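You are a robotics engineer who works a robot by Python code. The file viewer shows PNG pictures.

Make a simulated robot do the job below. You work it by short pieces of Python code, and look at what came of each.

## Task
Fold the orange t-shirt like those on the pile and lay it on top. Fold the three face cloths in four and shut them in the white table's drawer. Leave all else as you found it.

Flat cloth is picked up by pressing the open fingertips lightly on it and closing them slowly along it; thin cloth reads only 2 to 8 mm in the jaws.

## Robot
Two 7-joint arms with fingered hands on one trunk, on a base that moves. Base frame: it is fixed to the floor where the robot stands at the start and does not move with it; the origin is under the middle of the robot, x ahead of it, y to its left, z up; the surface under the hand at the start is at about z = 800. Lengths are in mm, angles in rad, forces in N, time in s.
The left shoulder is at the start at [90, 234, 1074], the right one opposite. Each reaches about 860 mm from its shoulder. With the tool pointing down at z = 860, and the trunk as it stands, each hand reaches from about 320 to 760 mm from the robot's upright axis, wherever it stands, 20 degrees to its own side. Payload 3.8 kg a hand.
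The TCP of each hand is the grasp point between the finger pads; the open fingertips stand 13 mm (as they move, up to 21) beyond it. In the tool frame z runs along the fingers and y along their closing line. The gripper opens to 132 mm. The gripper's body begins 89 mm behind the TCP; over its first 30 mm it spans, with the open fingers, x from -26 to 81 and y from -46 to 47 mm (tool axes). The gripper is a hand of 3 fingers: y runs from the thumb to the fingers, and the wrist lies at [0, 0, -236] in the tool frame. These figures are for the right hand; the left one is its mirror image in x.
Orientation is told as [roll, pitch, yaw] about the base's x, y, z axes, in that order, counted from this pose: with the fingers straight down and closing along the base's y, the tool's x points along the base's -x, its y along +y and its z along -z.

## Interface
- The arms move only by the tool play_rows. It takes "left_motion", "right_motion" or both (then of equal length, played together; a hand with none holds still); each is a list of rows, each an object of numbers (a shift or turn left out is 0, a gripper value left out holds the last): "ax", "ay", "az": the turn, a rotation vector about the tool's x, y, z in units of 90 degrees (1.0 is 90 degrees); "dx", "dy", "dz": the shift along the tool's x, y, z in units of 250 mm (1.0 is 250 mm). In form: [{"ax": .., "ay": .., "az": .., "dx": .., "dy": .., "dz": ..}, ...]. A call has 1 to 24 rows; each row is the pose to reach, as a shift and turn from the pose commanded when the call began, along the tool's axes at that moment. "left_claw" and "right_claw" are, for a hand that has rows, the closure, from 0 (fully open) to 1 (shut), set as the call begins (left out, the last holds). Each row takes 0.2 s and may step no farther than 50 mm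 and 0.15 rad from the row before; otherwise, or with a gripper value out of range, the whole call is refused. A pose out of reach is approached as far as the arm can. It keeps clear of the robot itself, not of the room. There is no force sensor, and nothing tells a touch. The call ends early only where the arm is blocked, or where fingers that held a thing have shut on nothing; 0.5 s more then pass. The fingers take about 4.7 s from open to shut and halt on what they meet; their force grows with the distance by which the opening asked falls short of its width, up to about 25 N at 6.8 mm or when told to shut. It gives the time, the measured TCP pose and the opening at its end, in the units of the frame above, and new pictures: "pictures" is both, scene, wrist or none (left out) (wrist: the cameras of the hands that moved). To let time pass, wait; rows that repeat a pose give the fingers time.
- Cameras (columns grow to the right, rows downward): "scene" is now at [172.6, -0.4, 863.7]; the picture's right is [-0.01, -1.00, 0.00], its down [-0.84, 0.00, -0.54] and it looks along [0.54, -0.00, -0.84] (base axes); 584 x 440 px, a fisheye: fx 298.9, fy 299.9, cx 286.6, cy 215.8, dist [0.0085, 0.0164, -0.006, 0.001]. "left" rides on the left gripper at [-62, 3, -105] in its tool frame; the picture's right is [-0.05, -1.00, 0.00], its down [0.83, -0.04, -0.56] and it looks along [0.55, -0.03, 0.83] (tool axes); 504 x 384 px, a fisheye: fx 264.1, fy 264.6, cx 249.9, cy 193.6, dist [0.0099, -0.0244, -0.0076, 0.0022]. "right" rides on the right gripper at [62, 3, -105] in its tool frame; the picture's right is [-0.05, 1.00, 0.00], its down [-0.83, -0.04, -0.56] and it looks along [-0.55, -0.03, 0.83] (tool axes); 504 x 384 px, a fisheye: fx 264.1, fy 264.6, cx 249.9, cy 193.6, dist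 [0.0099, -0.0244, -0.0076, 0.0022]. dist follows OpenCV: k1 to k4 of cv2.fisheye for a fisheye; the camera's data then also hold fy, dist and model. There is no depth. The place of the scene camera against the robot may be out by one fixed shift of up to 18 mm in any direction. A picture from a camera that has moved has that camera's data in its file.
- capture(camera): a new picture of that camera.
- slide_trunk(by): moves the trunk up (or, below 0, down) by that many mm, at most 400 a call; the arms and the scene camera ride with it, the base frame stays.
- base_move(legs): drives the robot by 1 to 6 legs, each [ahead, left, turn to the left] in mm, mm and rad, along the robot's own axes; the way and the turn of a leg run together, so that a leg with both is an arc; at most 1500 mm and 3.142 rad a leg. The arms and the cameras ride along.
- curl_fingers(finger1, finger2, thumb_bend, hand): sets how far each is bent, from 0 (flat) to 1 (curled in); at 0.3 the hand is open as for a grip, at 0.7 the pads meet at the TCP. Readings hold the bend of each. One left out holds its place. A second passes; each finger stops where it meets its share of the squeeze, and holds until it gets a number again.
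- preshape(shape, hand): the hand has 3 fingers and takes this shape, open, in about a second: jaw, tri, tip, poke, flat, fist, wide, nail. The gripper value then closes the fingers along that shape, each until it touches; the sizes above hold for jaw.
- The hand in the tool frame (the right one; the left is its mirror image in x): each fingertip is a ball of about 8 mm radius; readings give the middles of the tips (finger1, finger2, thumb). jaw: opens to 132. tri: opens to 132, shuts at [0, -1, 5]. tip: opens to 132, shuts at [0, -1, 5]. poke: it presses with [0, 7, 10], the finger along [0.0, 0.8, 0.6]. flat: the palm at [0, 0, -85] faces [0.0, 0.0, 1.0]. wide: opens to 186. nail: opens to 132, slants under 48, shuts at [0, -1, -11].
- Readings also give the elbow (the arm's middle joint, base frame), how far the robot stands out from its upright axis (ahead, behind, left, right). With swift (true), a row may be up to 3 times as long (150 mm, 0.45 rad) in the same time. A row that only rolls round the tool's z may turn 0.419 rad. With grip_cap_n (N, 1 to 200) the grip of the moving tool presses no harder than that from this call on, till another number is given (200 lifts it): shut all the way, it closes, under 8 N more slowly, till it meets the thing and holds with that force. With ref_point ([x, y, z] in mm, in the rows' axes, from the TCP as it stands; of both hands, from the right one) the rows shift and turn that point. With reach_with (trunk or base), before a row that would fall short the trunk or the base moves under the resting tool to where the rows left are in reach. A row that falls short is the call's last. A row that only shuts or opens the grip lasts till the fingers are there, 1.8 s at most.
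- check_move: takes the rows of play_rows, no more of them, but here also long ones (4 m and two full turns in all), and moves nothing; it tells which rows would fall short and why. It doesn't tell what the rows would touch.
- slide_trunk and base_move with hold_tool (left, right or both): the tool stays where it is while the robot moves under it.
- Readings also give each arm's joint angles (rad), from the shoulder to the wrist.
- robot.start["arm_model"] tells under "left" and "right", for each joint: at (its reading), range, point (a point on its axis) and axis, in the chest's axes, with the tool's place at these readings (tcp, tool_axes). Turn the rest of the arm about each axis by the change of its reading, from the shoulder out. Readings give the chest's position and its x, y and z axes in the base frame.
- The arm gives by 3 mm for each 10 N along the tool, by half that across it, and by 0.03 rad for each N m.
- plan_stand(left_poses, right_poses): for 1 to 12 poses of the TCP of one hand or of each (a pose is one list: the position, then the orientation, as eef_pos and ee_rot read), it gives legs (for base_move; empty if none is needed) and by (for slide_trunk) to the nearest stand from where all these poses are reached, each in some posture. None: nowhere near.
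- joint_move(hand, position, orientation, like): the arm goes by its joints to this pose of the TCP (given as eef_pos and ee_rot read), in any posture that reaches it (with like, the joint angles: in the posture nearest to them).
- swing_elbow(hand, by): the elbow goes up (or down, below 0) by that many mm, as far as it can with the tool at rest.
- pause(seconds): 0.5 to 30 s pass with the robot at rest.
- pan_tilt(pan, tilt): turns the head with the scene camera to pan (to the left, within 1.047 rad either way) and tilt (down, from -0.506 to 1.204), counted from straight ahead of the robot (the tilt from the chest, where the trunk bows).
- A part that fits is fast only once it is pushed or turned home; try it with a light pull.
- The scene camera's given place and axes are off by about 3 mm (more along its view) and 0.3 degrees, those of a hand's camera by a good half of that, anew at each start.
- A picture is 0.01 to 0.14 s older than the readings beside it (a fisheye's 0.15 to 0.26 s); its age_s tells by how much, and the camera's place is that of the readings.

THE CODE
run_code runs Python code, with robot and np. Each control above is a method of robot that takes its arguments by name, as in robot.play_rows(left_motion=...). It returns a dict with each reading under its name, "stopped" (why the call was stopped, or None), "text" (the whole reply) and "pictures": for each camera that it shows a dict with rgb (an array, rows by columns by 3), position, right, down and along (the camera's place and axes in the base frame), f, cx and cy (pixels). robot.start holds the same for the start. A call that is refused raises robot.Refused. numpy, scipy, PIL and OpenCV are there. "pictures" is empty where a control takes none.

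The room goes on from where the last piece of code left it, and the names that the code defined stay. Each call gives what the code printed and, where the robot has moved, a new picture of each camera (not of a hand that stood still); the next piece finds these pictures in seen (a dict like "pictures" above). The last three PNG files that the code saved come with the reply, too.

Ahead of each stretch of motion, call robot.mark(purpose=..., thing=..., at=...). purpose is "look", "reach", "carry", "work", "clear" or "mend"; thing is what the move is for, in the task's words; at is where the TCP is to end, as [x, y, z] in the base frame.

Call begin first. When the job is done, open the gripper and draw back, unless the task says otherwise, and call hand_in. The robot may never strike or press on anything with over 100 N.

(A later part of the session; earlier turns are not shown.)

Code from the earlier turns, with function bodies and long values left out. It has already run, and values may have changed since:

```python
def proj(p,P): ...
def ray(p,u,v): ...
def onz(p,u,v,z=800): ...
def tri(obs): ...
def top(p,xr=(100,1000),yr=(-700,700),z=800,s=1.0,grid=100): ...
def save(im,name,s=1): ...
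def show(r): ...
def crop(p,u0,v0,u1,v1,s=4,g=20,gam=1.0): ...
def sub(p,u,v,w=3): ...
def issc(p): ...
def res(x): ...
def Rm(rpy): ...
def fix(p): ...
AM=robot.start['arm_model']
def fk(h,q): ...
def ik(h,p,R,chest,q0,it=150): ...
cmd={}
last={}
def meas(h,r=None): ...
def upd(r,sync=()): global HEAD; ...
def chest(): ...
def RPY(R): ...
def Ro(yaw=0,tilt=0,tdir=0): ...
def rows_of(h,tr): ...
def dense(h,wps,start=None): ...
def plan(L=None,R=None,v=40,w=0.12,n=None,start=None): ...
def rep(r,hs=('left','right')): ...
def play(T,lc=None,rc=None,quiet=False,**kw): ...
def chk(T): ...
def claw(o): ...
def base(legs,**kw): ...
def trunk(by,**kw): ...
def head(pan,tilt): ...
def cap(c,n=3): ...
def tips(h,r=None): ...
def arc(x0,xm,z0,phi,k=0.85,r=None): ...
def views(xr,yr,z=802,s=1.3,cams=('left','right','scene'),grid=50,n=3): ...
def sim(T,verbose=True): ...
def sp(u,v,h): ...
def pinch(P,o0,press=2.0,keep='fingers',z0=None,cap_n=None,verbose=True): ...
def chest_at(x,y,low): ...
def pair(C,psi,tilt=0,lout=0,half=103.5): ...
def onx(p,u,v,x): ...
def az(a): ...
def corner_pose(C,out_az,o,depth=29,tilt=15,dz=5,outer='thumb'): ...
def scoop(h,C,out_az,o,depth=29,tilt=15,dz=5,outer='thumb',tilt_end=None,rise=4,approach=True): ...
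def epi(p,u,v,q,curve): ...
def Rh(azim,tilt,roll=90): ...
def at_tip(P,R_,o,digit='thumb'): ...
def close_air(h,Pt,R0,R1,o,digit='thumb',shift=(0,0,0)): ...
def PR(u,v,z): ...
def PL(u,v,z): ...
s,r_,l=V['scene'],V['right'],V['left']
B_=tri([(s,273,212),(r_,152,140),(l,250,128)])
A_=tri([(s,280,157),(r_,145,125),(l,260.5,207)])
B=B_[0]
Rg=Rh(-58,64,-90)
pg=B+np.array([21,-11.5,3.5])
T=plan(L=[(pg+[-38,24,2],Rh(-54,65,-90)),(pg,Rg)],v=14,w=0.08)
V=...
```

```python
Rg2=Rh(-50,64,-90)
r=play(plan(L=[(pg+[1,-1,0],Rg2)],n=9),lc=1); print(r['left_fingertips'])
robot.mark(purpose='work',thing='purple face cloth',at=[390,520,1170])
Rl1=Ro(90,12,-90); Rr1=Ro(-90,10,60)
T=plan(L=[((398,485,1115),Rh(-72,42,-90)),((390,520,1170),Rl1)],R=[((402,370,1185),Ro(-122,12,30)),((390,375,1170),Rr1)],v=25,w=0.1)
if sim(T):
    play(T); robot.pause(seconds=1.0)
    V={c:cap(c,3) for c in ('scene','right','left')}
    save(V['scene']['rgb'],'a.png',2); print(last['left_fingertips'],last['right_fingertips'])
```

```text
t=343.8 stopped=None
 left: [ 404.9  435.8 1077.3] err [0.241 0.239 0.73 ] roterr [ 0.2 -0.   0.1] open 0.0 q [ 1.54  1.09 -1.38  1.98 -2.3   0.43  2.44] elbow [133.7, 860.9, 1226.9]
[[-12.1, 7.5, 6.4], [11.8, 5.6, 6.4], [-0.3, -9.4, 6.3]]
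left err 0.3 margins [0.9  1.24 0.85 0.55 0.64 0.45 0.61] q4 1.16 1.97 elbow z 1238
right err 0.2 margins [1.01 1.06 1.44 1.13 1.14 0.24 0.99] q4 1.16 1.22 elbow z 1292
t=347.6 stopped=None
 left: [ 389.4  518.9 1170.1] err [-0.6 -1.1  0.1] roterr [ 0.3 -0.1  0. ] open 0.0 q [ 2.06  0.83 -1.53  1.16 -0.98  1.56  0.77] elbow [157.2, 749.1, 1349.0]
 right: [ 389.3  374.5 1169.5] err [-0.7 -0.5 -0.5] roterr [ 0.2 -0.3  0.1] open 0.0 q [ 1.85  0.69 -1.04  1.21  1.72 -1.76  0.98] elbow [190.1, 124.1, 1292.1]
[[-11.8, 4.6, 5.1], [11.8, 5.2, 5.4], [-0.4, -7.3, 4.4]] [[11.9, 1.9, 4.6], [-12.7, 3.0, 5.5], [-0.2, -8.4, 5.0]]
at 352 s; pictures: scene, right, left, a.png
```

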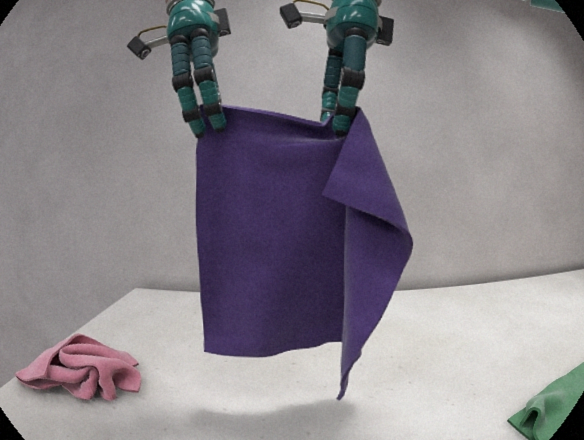

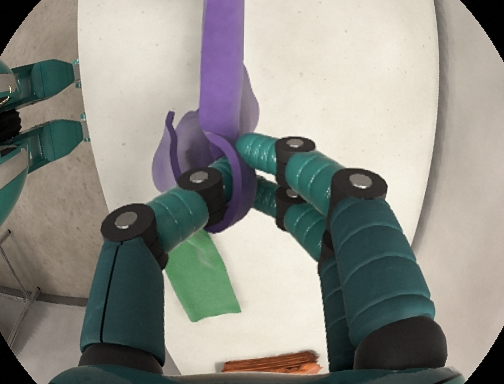

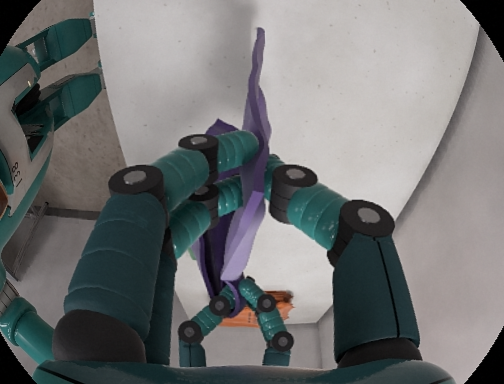

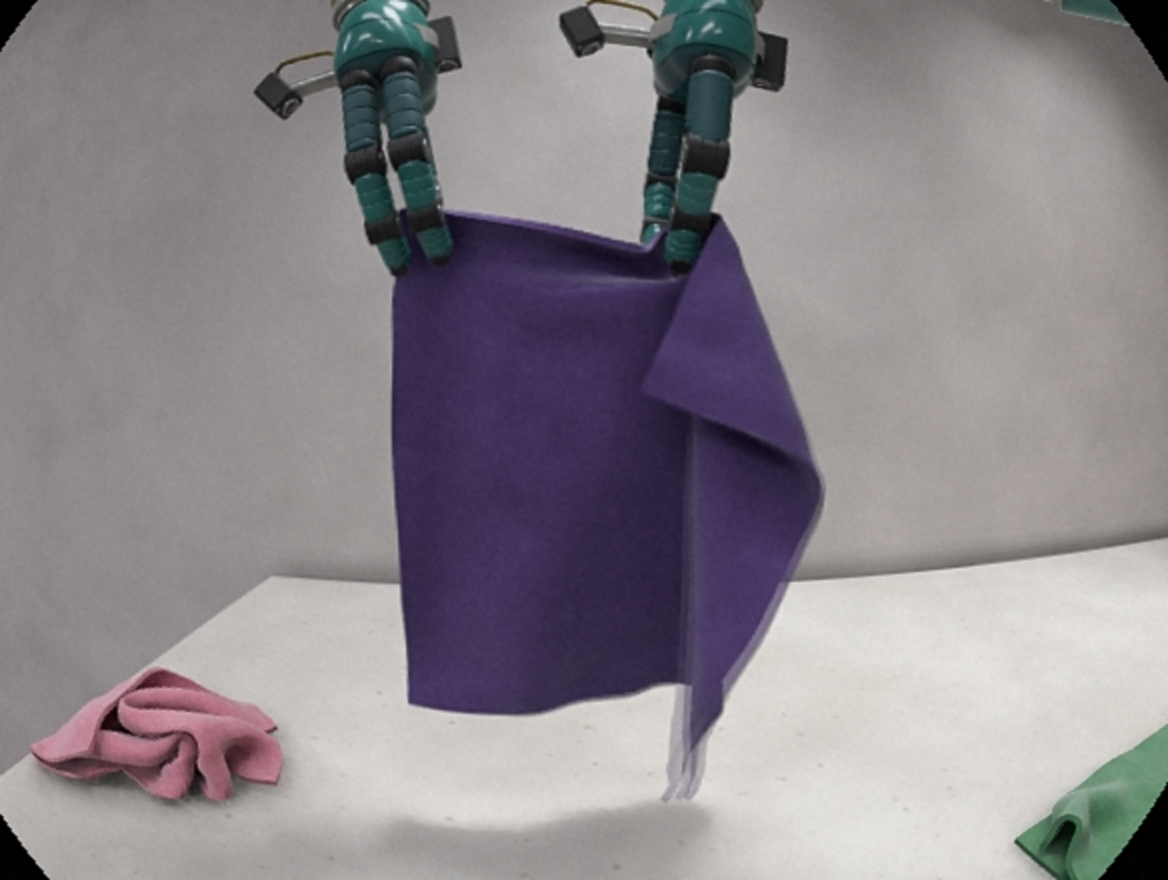

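```python
robot.mark(purpose='work',thing='purple face cloth',at=[390,275,1170])
p0=cmd['right'][0].copy()
T={'right':[(p0+[0,d,0],Rr1) for d in (1,1,0,-3,-7,-12,-18)]}
r=play(T,grip_cap_n=1.5); print(r['left_fingertips'],r['right_fingertips'],r['left_eef_pos'])
s=cap('scene',1); save(crop(s,170,60,440,280,4,0,0.7),'a.png')
```

```text
t=354.7 stopped=None
 right: [ 389.4  358.7 1170. ] err [-0.6  1.7  0. ] roterr [ 0.5 -0.3  0.1] open 0.0 q [ 1.83  0.73 -1.03  1.24  1.72 -1.76  0.97] elbow [187.0, 111.0, 1289.9]
[[-11.8, 4.6, 5.1], [11.8, 5.2, 5.4], [0.6, -5.8, 3.8]] [[11.9, 4.4, 6.2], [-11.8, 5.5, 6.0], [0.0, -12.0, 6.1]] [389.0, 517.0, 1170.3]
at 355 s; pictures: scene, right, a.png
```

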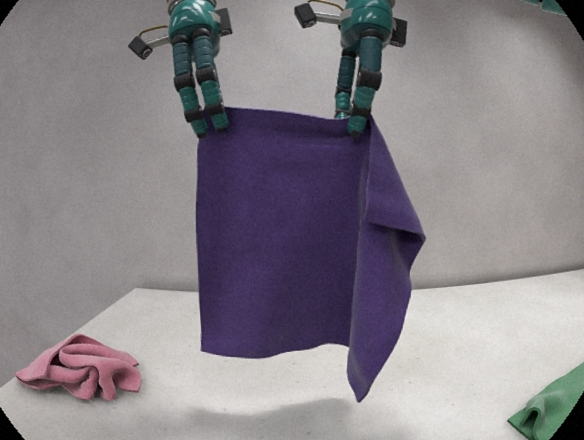

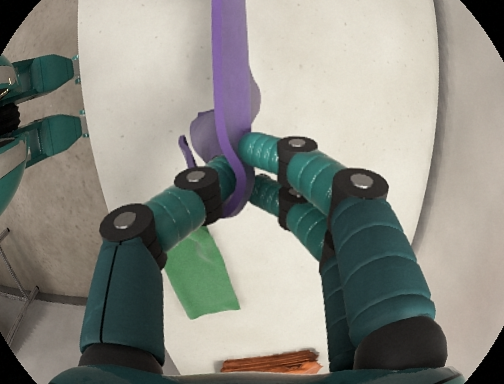

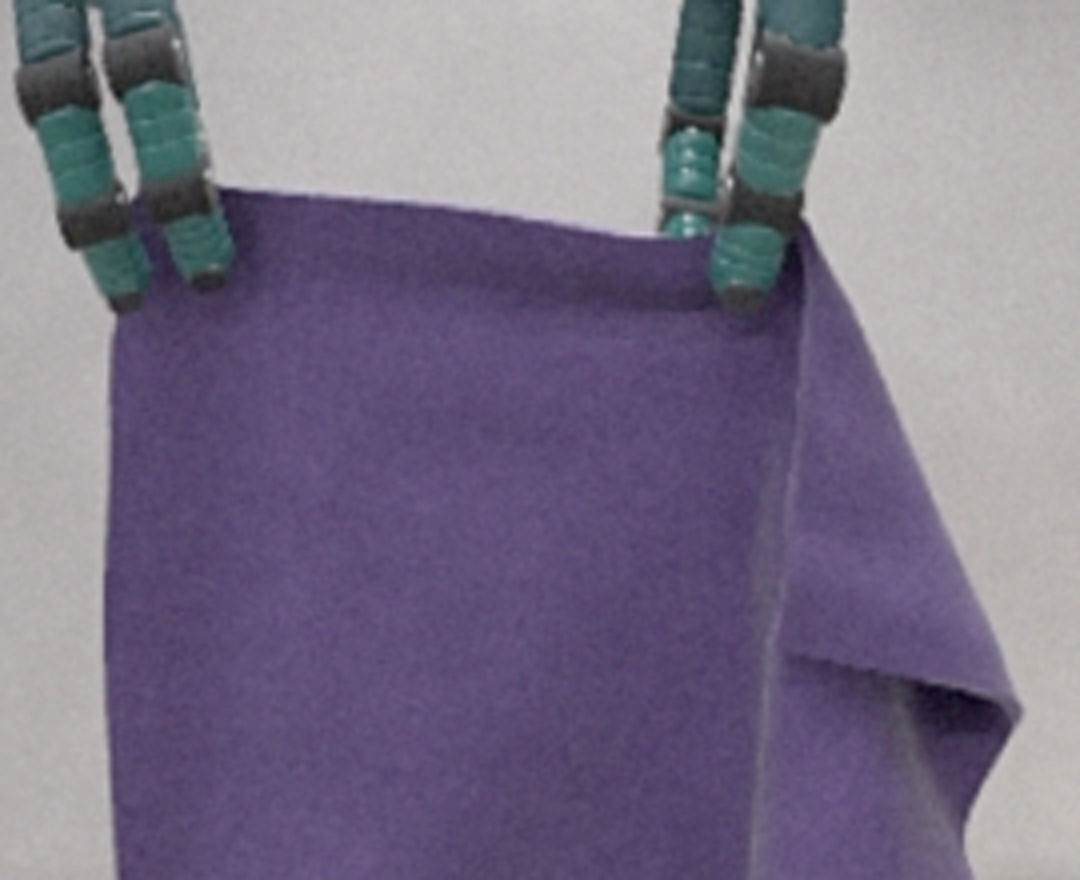

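```python
robot.mark(purpose='mend',thing='purple face cloth',at=[392,452,1108])
PLh=np.array([440,500,1235.]); RlH=Ro(45,30,45)
def e1dir(azm,dip): return np.r_[np.cos(np.radians(dip))*az(azm+180)[:2],-np.sin(np.radians(dip))]
Lw=[((398,512,1182),Ro(84,6,-90)),((420,506,1212),Ro(66,12,60)),(PLh,RlH)]
Rw=[(np.array(Lw[0][0])+138*e1dir(84,8),Rh(80,15,-90)),(np.array(Lw[1][0])+138*e1dir(66,35),Rh(66,38,-90)),(PLh+138*e1dir(45,62),Rh(45,62,-90))]
T=plan(L=Lw,R=Rw,v=22,w=0.09)
print([round(np.linalg.norm(a[0]-b[0])) for a,b in zip(T['left'],T['right'])])
print(sim(T))
```

```text
[160, 154, 146, 138, 133, 132, 133, 136, 138, 138, 139, 139, 139, 139, 139, 138, 138]
left err 0.3 margins [0.68 0.87 0.86 0.73 1.46 0.2  2.25] q4 0.76 1.15 elbow z 1349
right err 0.3 margins [1.13 1.12 1.53 0.51 1.08 0.24 0.69] q4 1.23 2.01 elbow z 1153
True
at 355 s; pictures: none, as the robot has not moved
```

```python
play(T,grip_cap_n=200)
pR,RR=cmd['right']
play(plan(R=[(pR+[0,0,-10],RR)],n=8),rc=claw(44))
robot.pause(seconds=1.5)
V={c:cap(c,2) for c in ('scene','right','left')}
save(V['scene']['rgb'],'a.png',2); print(last['left_fingertips'])
```

```text
t=360.7 stopped=None
 left: [ 440.   500.  1235.5] err [0.  0.  0.5] roterr [ 0.1 -0.2  0.1] open 0.0 q [ 2.28  0.48 -1.7   0.93 -1.41  1.71  0.02] elbow [148.0, 625.0, 1387.9]
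 right: [ 394.1  453.1 1113.7] err [-0.089 -1.089  0.547] roterr [ 0.3 -0.2  0.1] open 0.0 q [ 1.3   0.84 -0.89  2.01  0.85 -0.94  2.3 ] elbow [163.0, 28.0, 1147.0]
t=363.3 stopped=None
 right: [ 394.2  453.  1103.4] err [ 0.011 -1.189  0.247] roterr [ 0.3 -0.2  0.1] open 45.6 q [ 1.29  0.85 -0.91  2.01  0.83 -0.92  2.31] elbow [161.2, 25.9, 1143.9]
[[-11.8, 4.6, 5.1], [11.8, 5.2, 5.4], [0.6, -5.8, 3.8]]
at 365 s; pictures: scene, right, left, a.png
```

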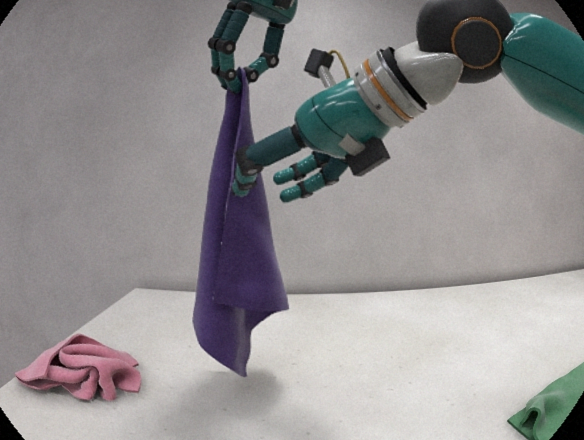

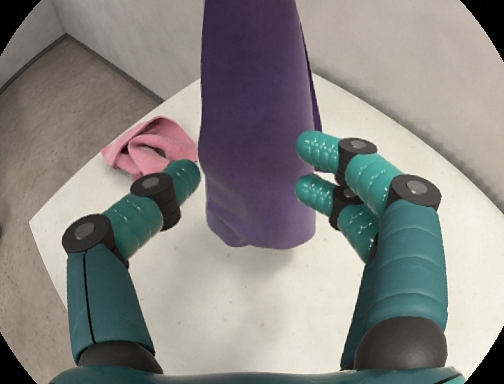

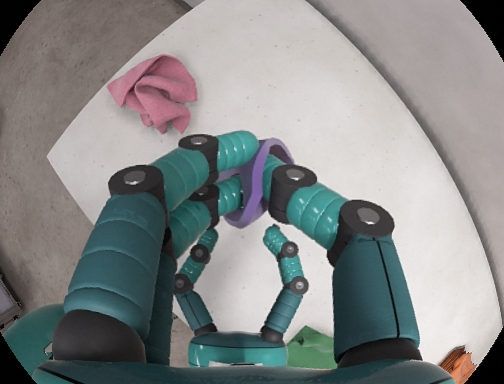

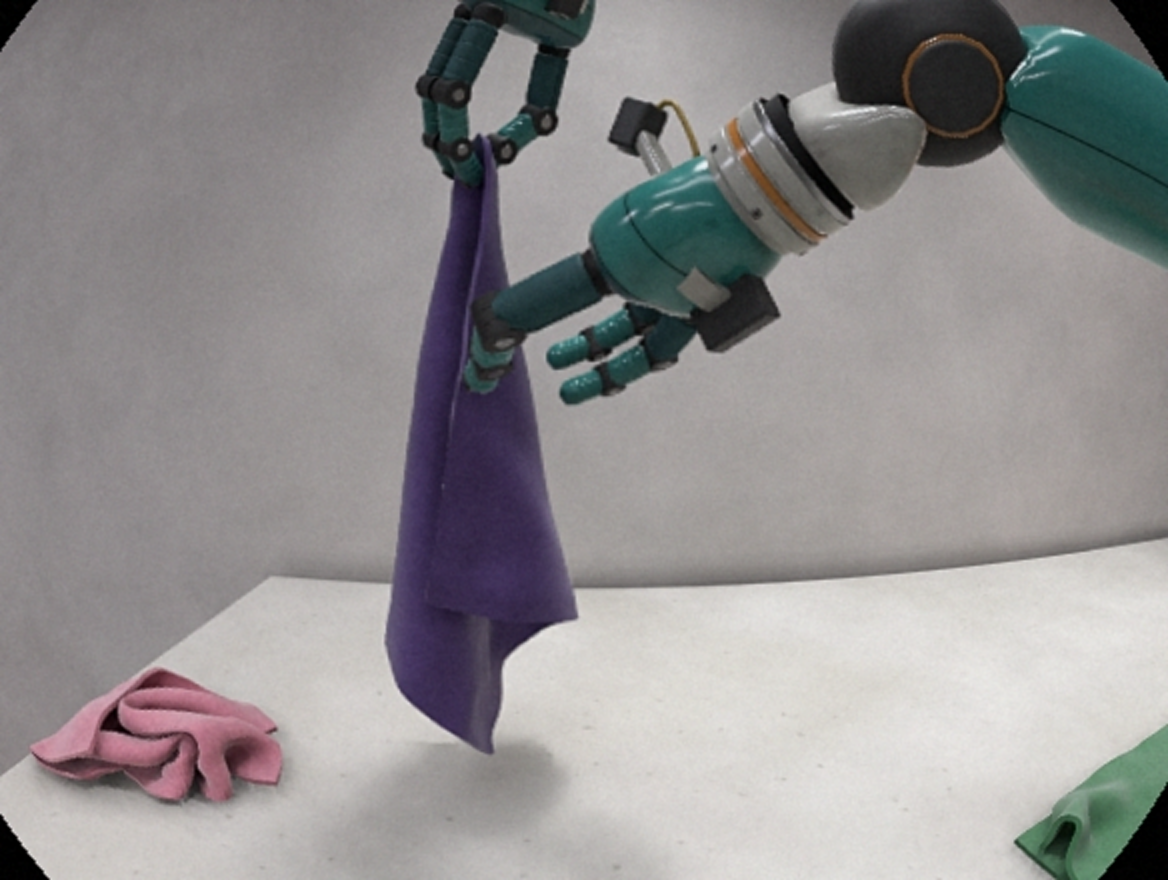

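```python
V={c:cap(c,4) for c in ('scene','right','left')}
s,r_,l=V['scene'],V['right'],V['left']
save(crop(s,175,200,315,390,6,10,0.55),'a.png'); save(crop(r_,180,60,350,270,5,20,0.6),'b.png'); save(crop(l,200,120,320,250,7,20,0.6),'c.png')
print(s['position'],r_['position'],l['position'])
```

```text
[  70.031  432.541 1099.8  ] [ 352.2  404.8 1207.2] [ 437.9  502.6 1357.1]
at 365 s; pictures: a.png, b.png, c.png
```

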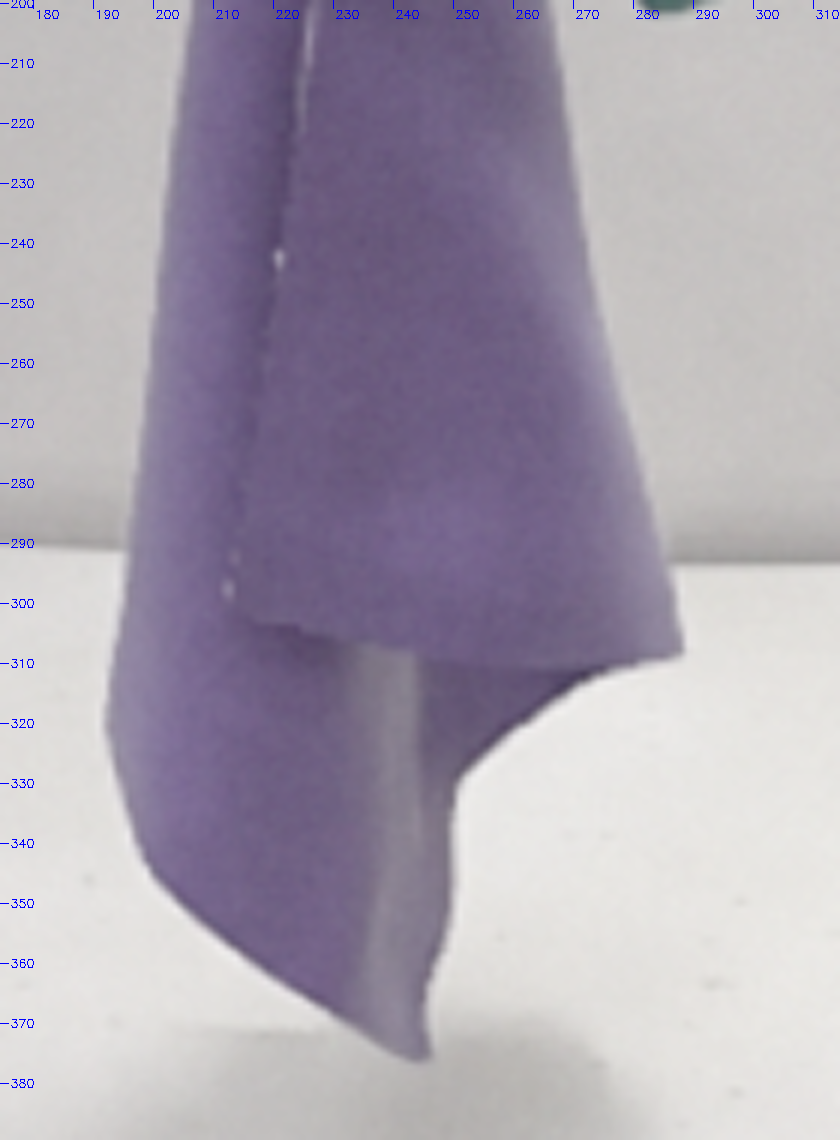

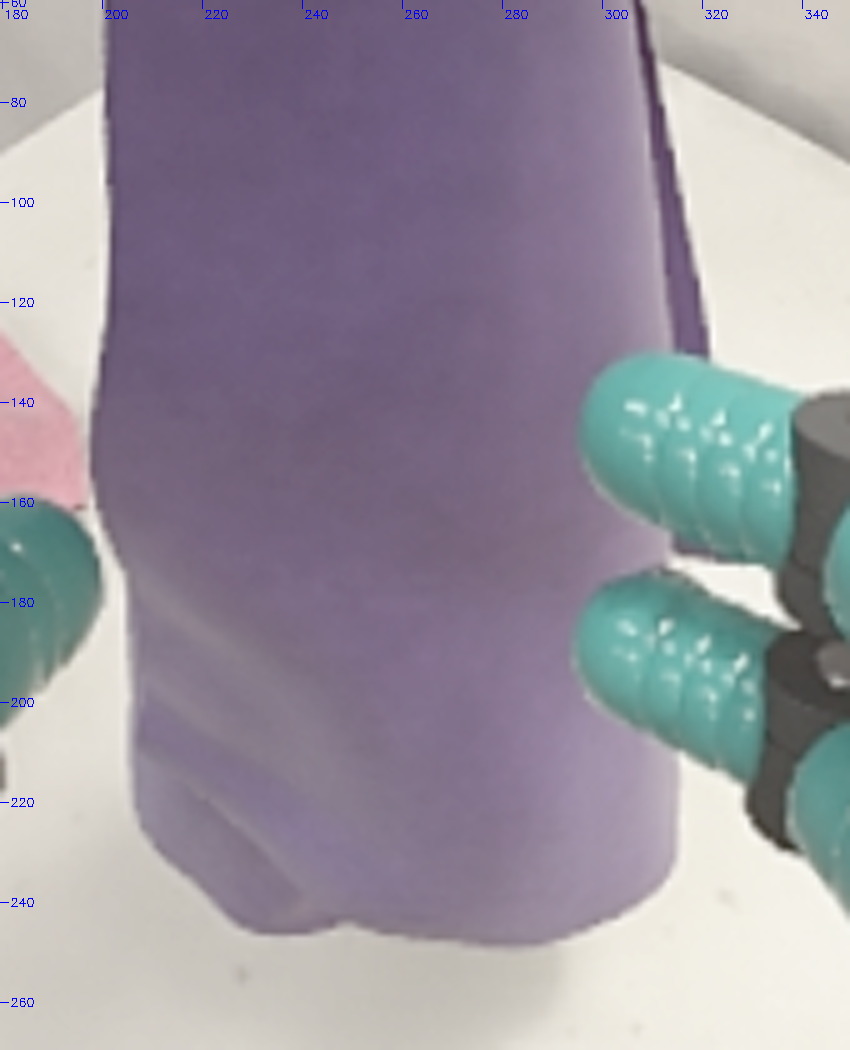

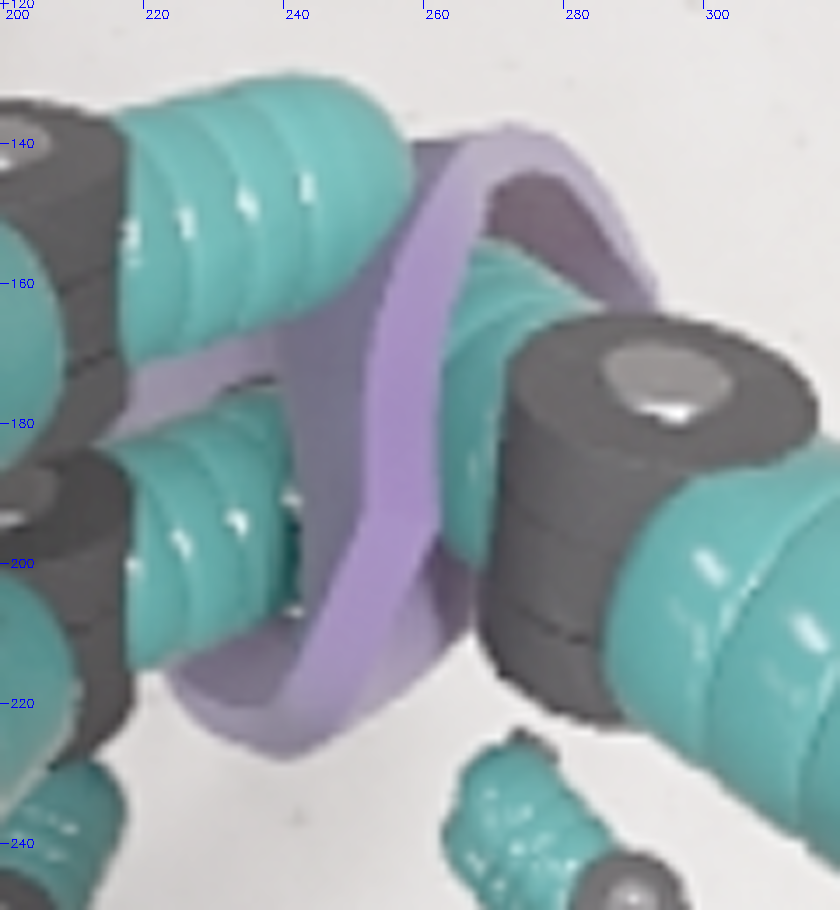

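```python
cur=[(201,60),(201,110),(198,150),(205,175),(206,222),(230,246)]
for uv in [(213,301),(217,270),(221,240),(226,205)]:
    d=ray(s,*uv); t=np.arange(300,520,2.); X=s['position']+t[:,None]*d; uvr=proj(r_,X)[0]
    e=epi(s,*uv,r_,cur); print(uv,e,np.linalg.norm(e[0]-PLh).round(),proj(r_,e[0])[0].round())
bot=[(205,175),(250,225),(262,246),(283,248),(305,243),(315,232),(315,200)]
for uv in [(240,308),(265,311),(288,308)]:
    e=epi(s,*uv,r_,bot); print(uv,e,np.linalg.norm(e[0]-PLh).round(),proj(r_,e[0])[0].round())
e=epi(s,246,376,r_,[(206,222),(230,246),(250,244)]); print('bottom',e,np.linalg.norm(e[0]-PLh).round())
d=ray(r_,321,168); t=np.arange(200,420,10.); X=r_['position']+t[:,None]*d
i=np.abs(np.linalg.norm(X-PLh,axis=1)-278).argmin(); print('far corner?',X[i].round(),proj(s,X[i])[0].round())
```

```text
(213, 301) (array([392.5, 520.8, 967.6]), np.float64(0.2)) 272.0 [206. 213.]
(217, 270) (array([ 397.1,  514.9, 1004.5]), np.float64(0.3)) 235.0 [206. 197.]
(221, 240) (array([ 400.3,  509.4, 1039.2]), np.float64(0.4)) 200.0 [205. 177.]
(226, 205) (array([ 398.6,  502.2, 1079.2]), np.float64(0.3)) 161.0 [198. 151.]
(240, 308) (array([420.2, 493.7, 948. ]), np.float64(0.7)) 288.0 [245. 219.]
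(265, 311) (array([411. , 461.1, 948.8]), np.float64(0.2)) 290.0 [262. 245.]
(288, 308) (array([441.1, 432.9, 940.1]), np.float64(0.1)) 302.0 [301. 244.]
bottom (array([425.5, 492. , 838. ]), np.float64(4.5)) 397.0
far corner? [512. 466. 973.] [267. 270.]
at 365 s; pictures: none, as the robot has not moved
```

```python
PLh=np.array([405,505,1240.]); RlH=Ro(-8,30,-8)
Rr=Rh(58,66,-90); pr=np.array([420,425,975.])-95*Rr[:,2]
robot.mark(purpose='reach',thing='purple face cloth',at=list(pr))
T=plan(L=[((435,502,1236),Ro(32,30,32)),(PLh,RlH)],R=[((355,385,1085),Rh(50,63,-90)),(pr,Rr)],v=22,w=0.07)
print(len(T['left']))
if sim(T):
    play(T); robot.pause(seconds=1.0)
    V={c:cap(c,3) for c in ('scene','right')}
    save(V['scene']['rgb'],'a.png',2); save(V['right']['rgb'],'b.png',2)
```

```text
17
left err 0.2 margins [0.68 0.9  0.87 0.91 1.42 0.3  2.37] q4 0.94 1.52 elbow z 1388
right err 0.2 margins [1.68 1.27 1.5  0.33 1.5  1.09 0.69] q4 1.99 2.18 elbow z 1145
t=369.2 stopped=None
 left: [ 404.7  504.2 1240.6] err [-0.3 -0.8  0.6] roterr [0.  0.2 0.1] open 0.0 q [ 2.21  0.92 -1.5   1.52 -1.4   1.38 -0.63] elbow [123.9, 765.1, 1393.1]
 right: [ 373.9  350.2 1013.3] err [-0.11  -1.201 -0.34 ] roterr [-0.1 -0.  -0.1] open 45.6 q [ 1.06  1.19 -1.06  1.99  1.37 -0.32  1.59] elbow [79.1, -69.0, 1144.8]
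at 370 s; pictures: scene, right, left, a.png, b.png
```

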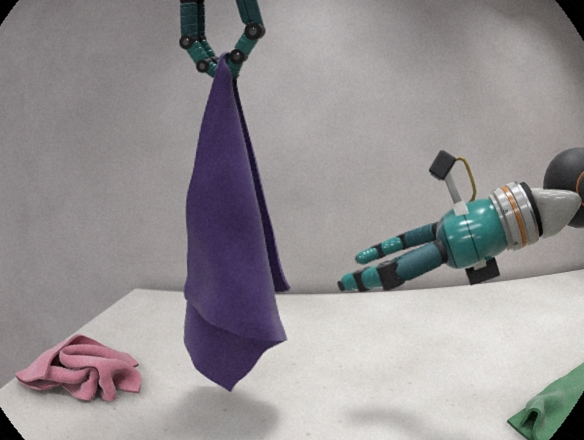

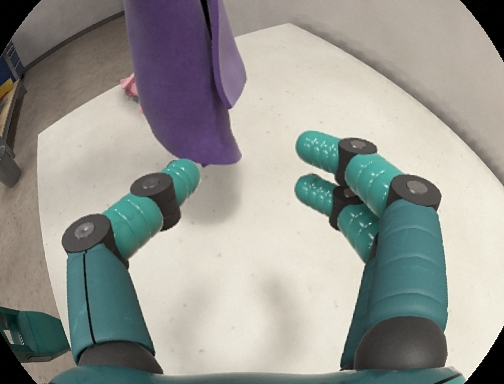

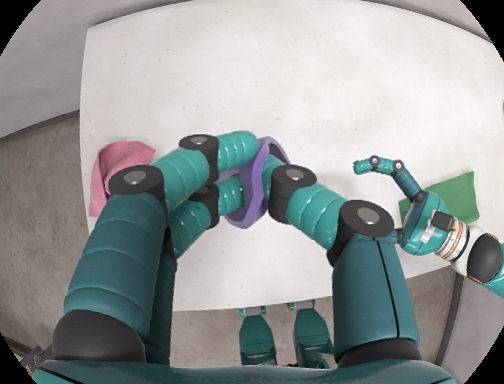

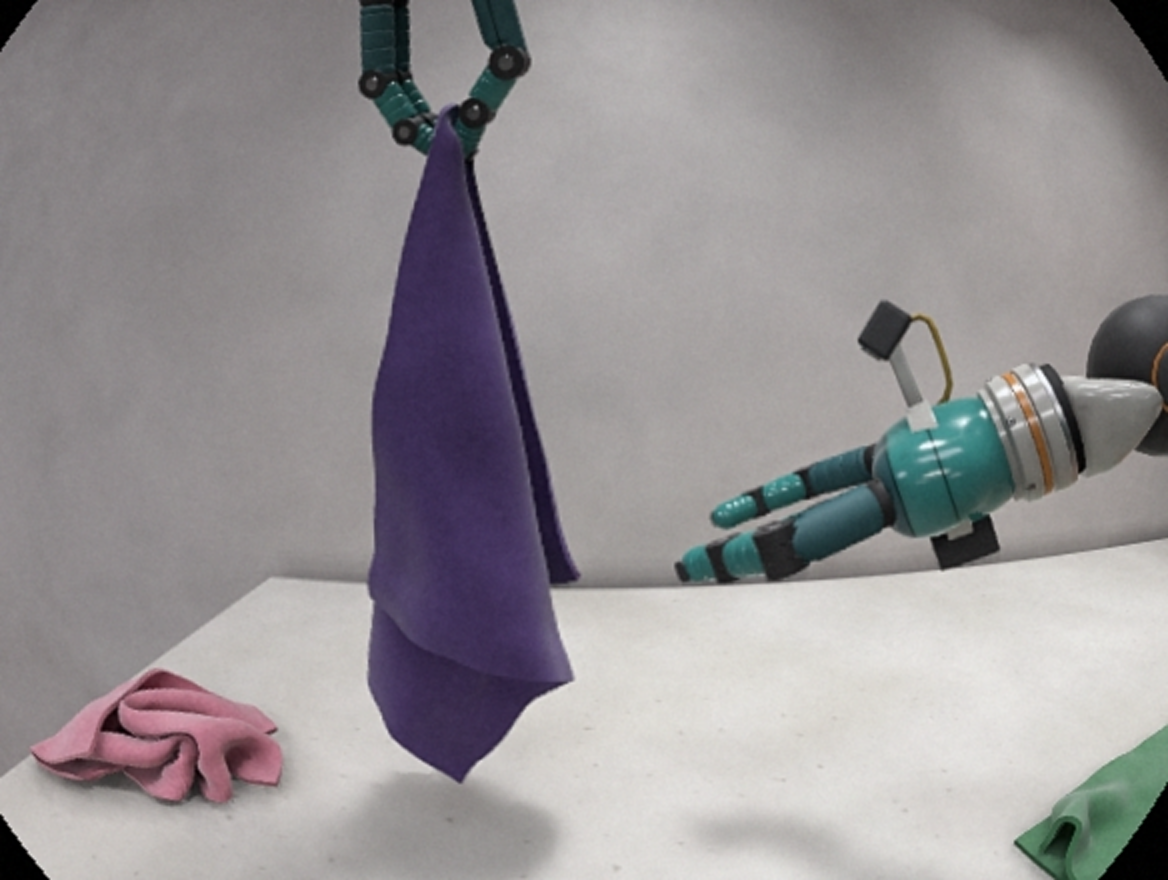

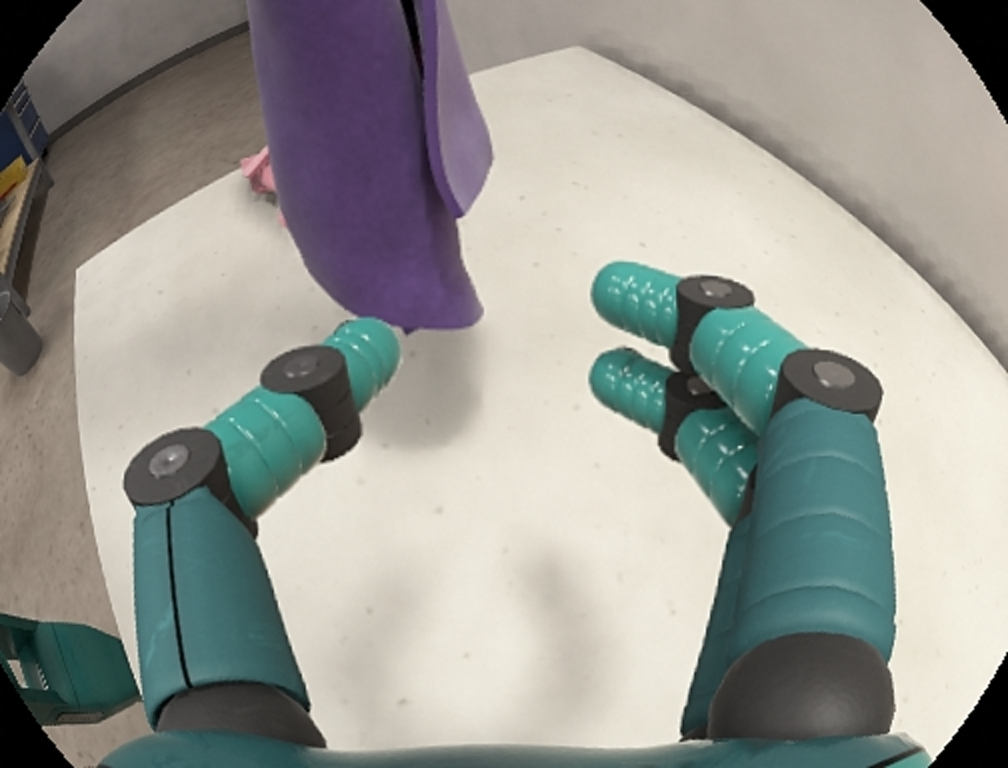

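```python
V={c:cap(c,3) for c in ('scene','right')}
s,r_=V['scene'],V['right']
save(crop(s,220,180,320,400,5,10,0.55),'a.png'); save(crop(r_,130,0,270,180,6,10,0.6),'b.png')
```

```text
at 370 s; pictures: a.png, b.png
```

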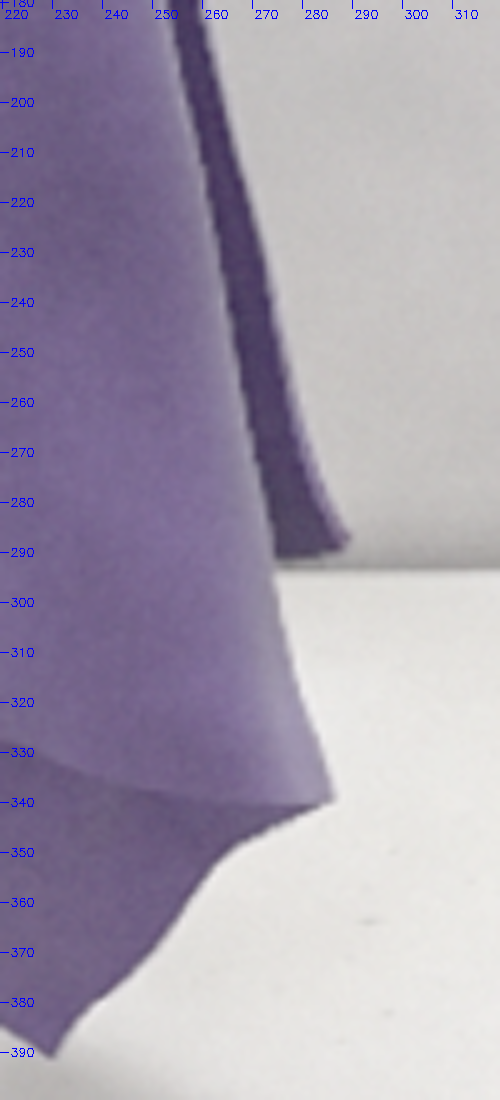

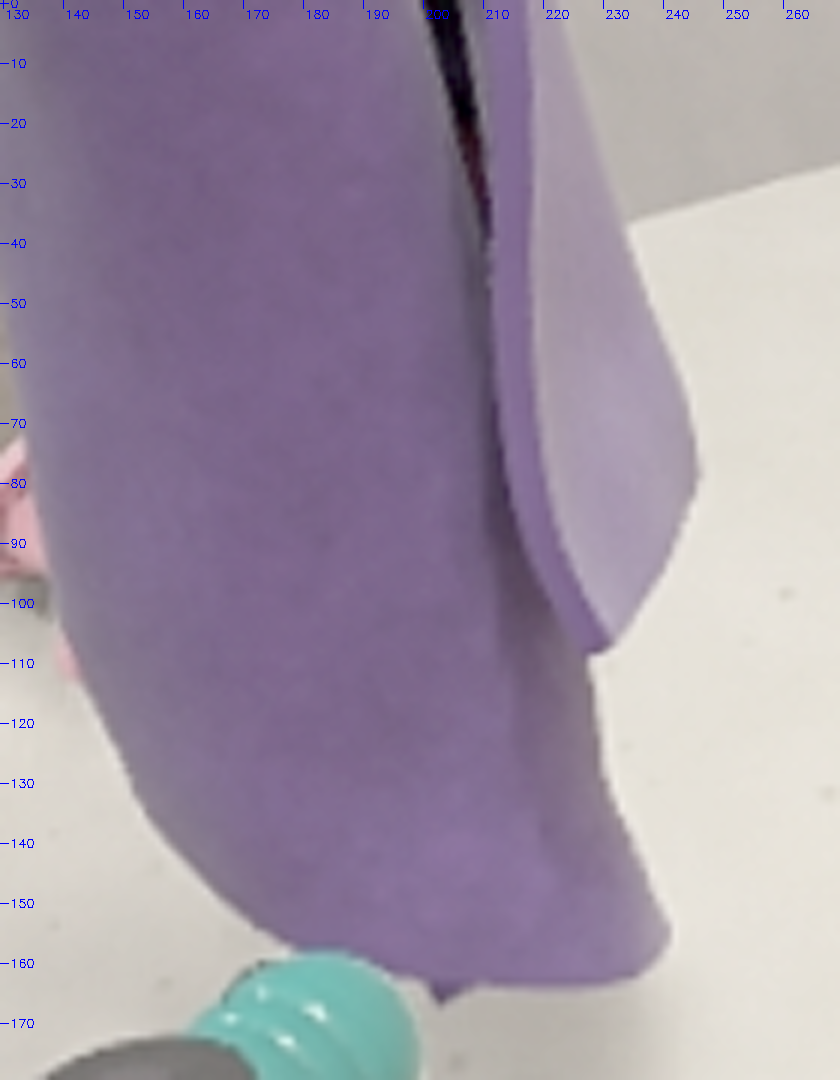

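```python
A2=tri([(s,289,288),(r_,229,107.5)]); print(A2,np.linalg.norm(A2[0]-PLh))
print([epi(s,*uv,r_,[(229,107),(220,90),(215,60),(214,20),(215,0)]) for uv in [(281,272),(275,245),(268,215)]])
print('low edge',epi(s,276,291,r_,[(231,107),(240,93),(246,78)]))
print('fold',tri([(s,286,339),(r_,236,161)]),[epi(s,*uv,r_,[(228,158),(205,110),(195,60),(185,0)]) for uv in [(276,300),(271,275)]])
d=ray(r_,246,78); t=np.arange(120,300,4.); X=r_['position']+t[:,None]*d
for X_ in X[::4]: print(X_.round(),np.linalg.norm(X_-PLh).round(),np.linalg.norm(X_-A2[0]).round())
```

```text
(array([408.545, 432.787, 982.666]), [1.8869607004344677, 1.886960700434376]) 267.2976079932435
[(array([ 407. ,  441.1, 1001.4]), np.float64(0.1)), (array([ 411.4,  448.1, 1032.7]), np.float64(0.5)), (array([ 419.5,  456.5, 1066.9]), np.float64(5.3))]
low edge (array([419.6, 447.7, 973.1]), np.float64(0.2))
fold (array([410.065, 436.63 , 912.358]), [1.8731784609486593, 1.8731784609486053]) [(array([396.1, 446.8, 970.5]), np.float64(0.2)), (array([ 396.4,  452.2, 1000.9]), np.float64(0.1))]
[ 391.  376. 1048.] 232.0 88.0
[ 398.  387. 1039.] 233.0 73.0
[ 405.  399. 1031.] 235.0 59.0
[ 412.  410. 1022.] 238.0 45.0
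[ 419.  422. 1013.] 242.0 34.0
[ 426.  434. 1005.] 247.0 28.0
[433. 445. 996.] 253.0 30.0
[440. 457. 987.] 259.0 39.0
[446. 468. 979.] 267.0 52.0
[453. 480. 970.] 275.0 66.0
[460. 491. 961.] 284.0 81.0
[467. 503. 953.] 294.0 96.0
at 370 s; pictures: none, as the robot has not moved
```

```python
Rg=Rh(78,70,-90); o=38; Pt=np.array([411,459,995.])
robot.mark(purpose='reach',thing='purple face cloth',at=list(at_tip(Pt,Rg,o)))
T=plan(R=[(at_tip([378,420,1000],Rh(74,69,-90),o),Rh(74,69,-90)),(at_tip(Pt,Rg,o),Rg)],v=15,w=0.08)
if sim(T):
    play(T,rc=claw(o)); print(tips('right'))
    V={c:cap(c,2) for c in ('scene','right')}
    save(crop(V['right'],120,40,360,260,4,20,0.6),'a.png'); save(crop(V['scene'],180,180,400,400,4,20,0.6),'b.png')
```

```text
right err 0.2 margins [1.87 1.09 1.48 0.54 0.76 1.27 1.47] q4 1.33 1.97 elbow z 1071
t=372.9 stopped=None
 right: [436.9 448.1 996.3] err [-0.12  -1.046 -0.239] roterr [-0.2  0.2 -0.2] open 37.5 q [ 1.11  0.7  -0.87  1.34  2.1  -0.73  0.53] elbow [152.1, 50.0, 1072.0]
[[ 463.686  451.191 1005.396]
 [ 463.466  442.885  982.93 ]
 [ 410.054  457.381  995.124]]
at 373 s; pictures: scene, right, a.png, b.png
```

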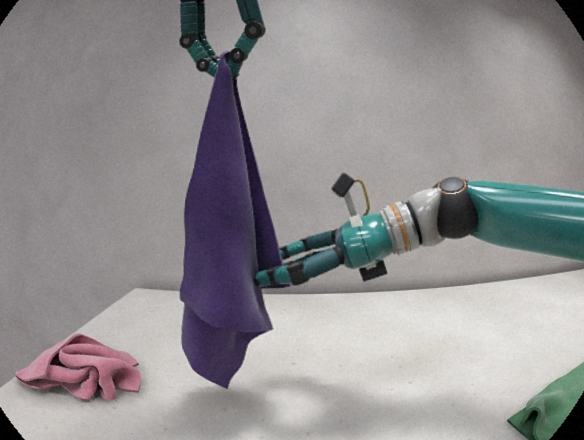

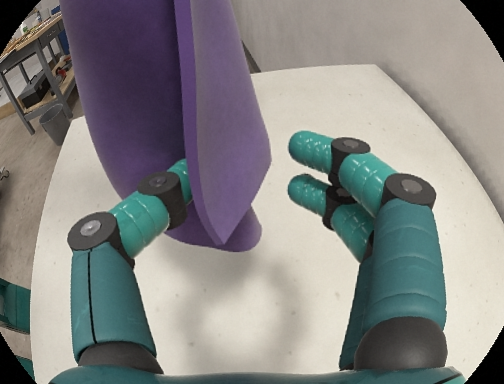

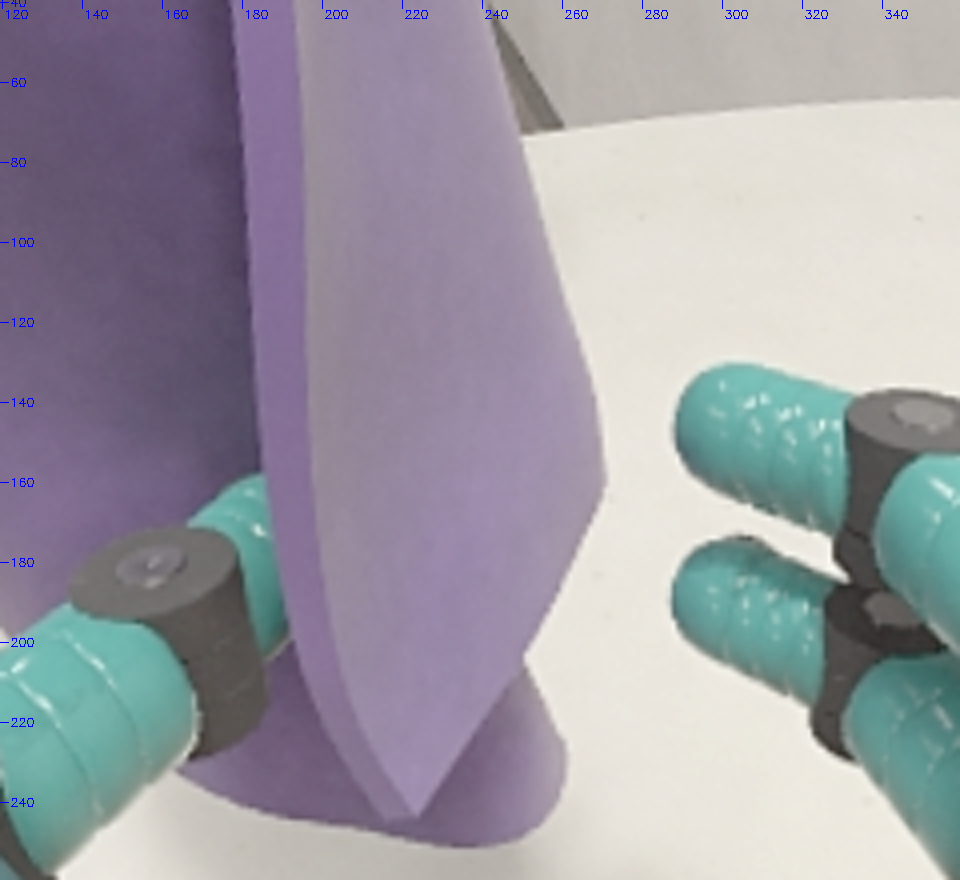

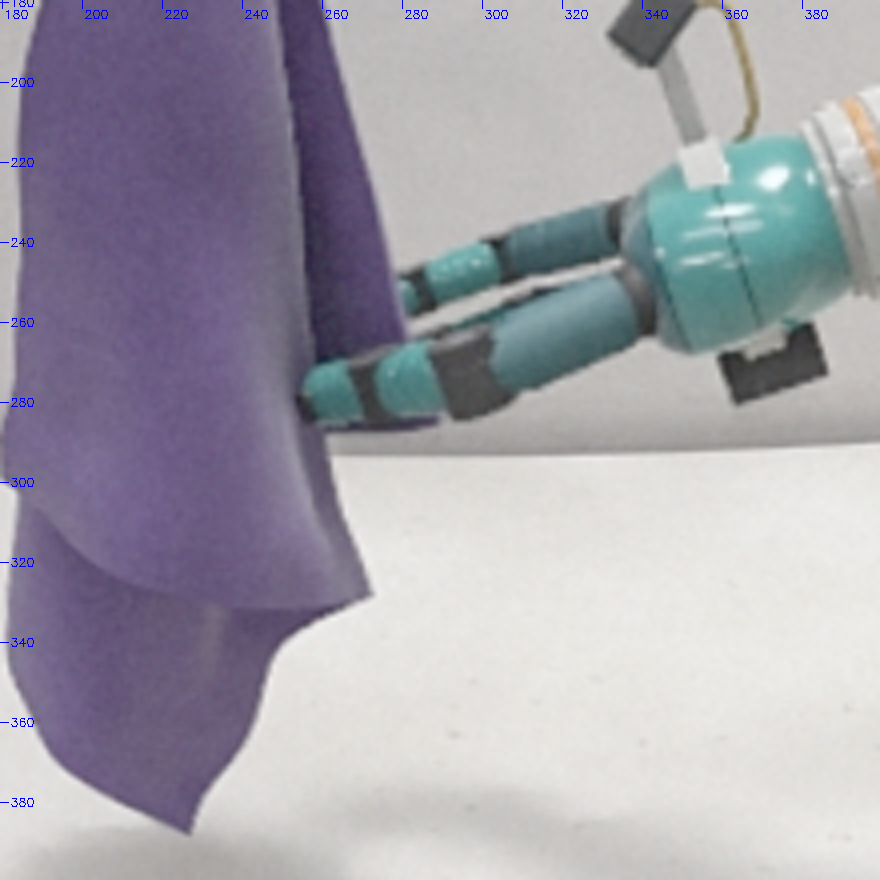

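```python
r=close_air('right',Pt,Rg,Rh(72,70,-90),o,'thumb',(9,-3,5))
print(np.linalg.norm(cmd['left'][0]-cmd['right'][0]))
Y=345
robot.mark(purpose='work',thing='purple face cloth',at=[430,Y+124,1140])
Rl1=Rh(-90,78,90); Rr1=Rh(90,8,-90)
Lw=[((412,500,1215),Rh(-45,45,90)),((422,485,1175),Rh(-75,66,90)),((430,Y+124,1140),Rl1)]
Rw=[((425,360,1022),Rh(80,50,-90)),((428,268,1078),Rh(87,28,-90)),((430,Y-124,1140),Rr1)]
T=plan(L=Lw,R=Rw,v=28,w=0.11)
print(len(T['left']),[round(np.linalg.norm(a[0]-b[0])) for a,b in zip(T['left'],T['right'])])
if sim(T) and max(np.linalg.norm(a[0]-b[0]) for a,b in zip(T['left'],T['right']))<250:
    play(T)
    V={c:cap(c,1) for c in ('scene','right','left')}
    save(V['scene']['rgb'],'a.png',2); print(last['left_fingertips'],last['right_fingertips'])
```

```text
t=375.5 stopped=None
 right: [ 426.2  448.3 1000.9] err [-0.577 -1.052 -0.639] roterr [ 0.2 -0.3  0. ] open 0.0 q [ 1.1   0.78 -0.94  1.52  1.99 -0.54  0.74] elbow [143.9, 27.1, 1080.9]
[[11.7, 4.9, 6.8], [-11.8, 6.6, 5.8], [-0.4, -10.0, 6.3]]
245.83447210136552
19 [246, 246, 245, 244, 242, 241, 239, 239, 238, 238, 237, 236, 237, 238, 239, 240, 243, 246, 248]
left err 0.1 margins [0.76 1.23 1.07 0.79 1.43 0.65 0.18] q4 1.17 1.72 elbow z 1142
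right err 0.2 margins [1.15 1.19 1.34 0.98 0.82 0.24 2.24] q4 1.01 1.52 elbow z 1085
t=380.0 stopped=None
 left: [ 429.7  468.7 1140.5] err [-0.3 -0.3  0.5] roterr [ 0.   0.  -0.1] open 0.0 q [ 1.28  0.82 -0.79  1.16 -0.63  1.13 -2.82] elbow [158.9, 817.0, 1140.9]
 right: [ 429.7  219.8 1139.1] err [-0.3 -1.2 -0.9] roterr [ 0.1 -0.1 -0. ] open 0.0 q [ 1.81  0.89 -1.22  1.02  1.83 -1.76  0.58] elbow [170.0, 62.8, 1290.1]
[[-11.8, 4.6, 5.1], [11.8, 5.2, 5.4], [-0.1, -5.1, 3.2]] [[12.6, 4.8, 4.7], [-12.5, 3.7, 5.8], [0.1, -7.0, 3.2]]
at 381 s; pictures: scene, right, left, a.png
```

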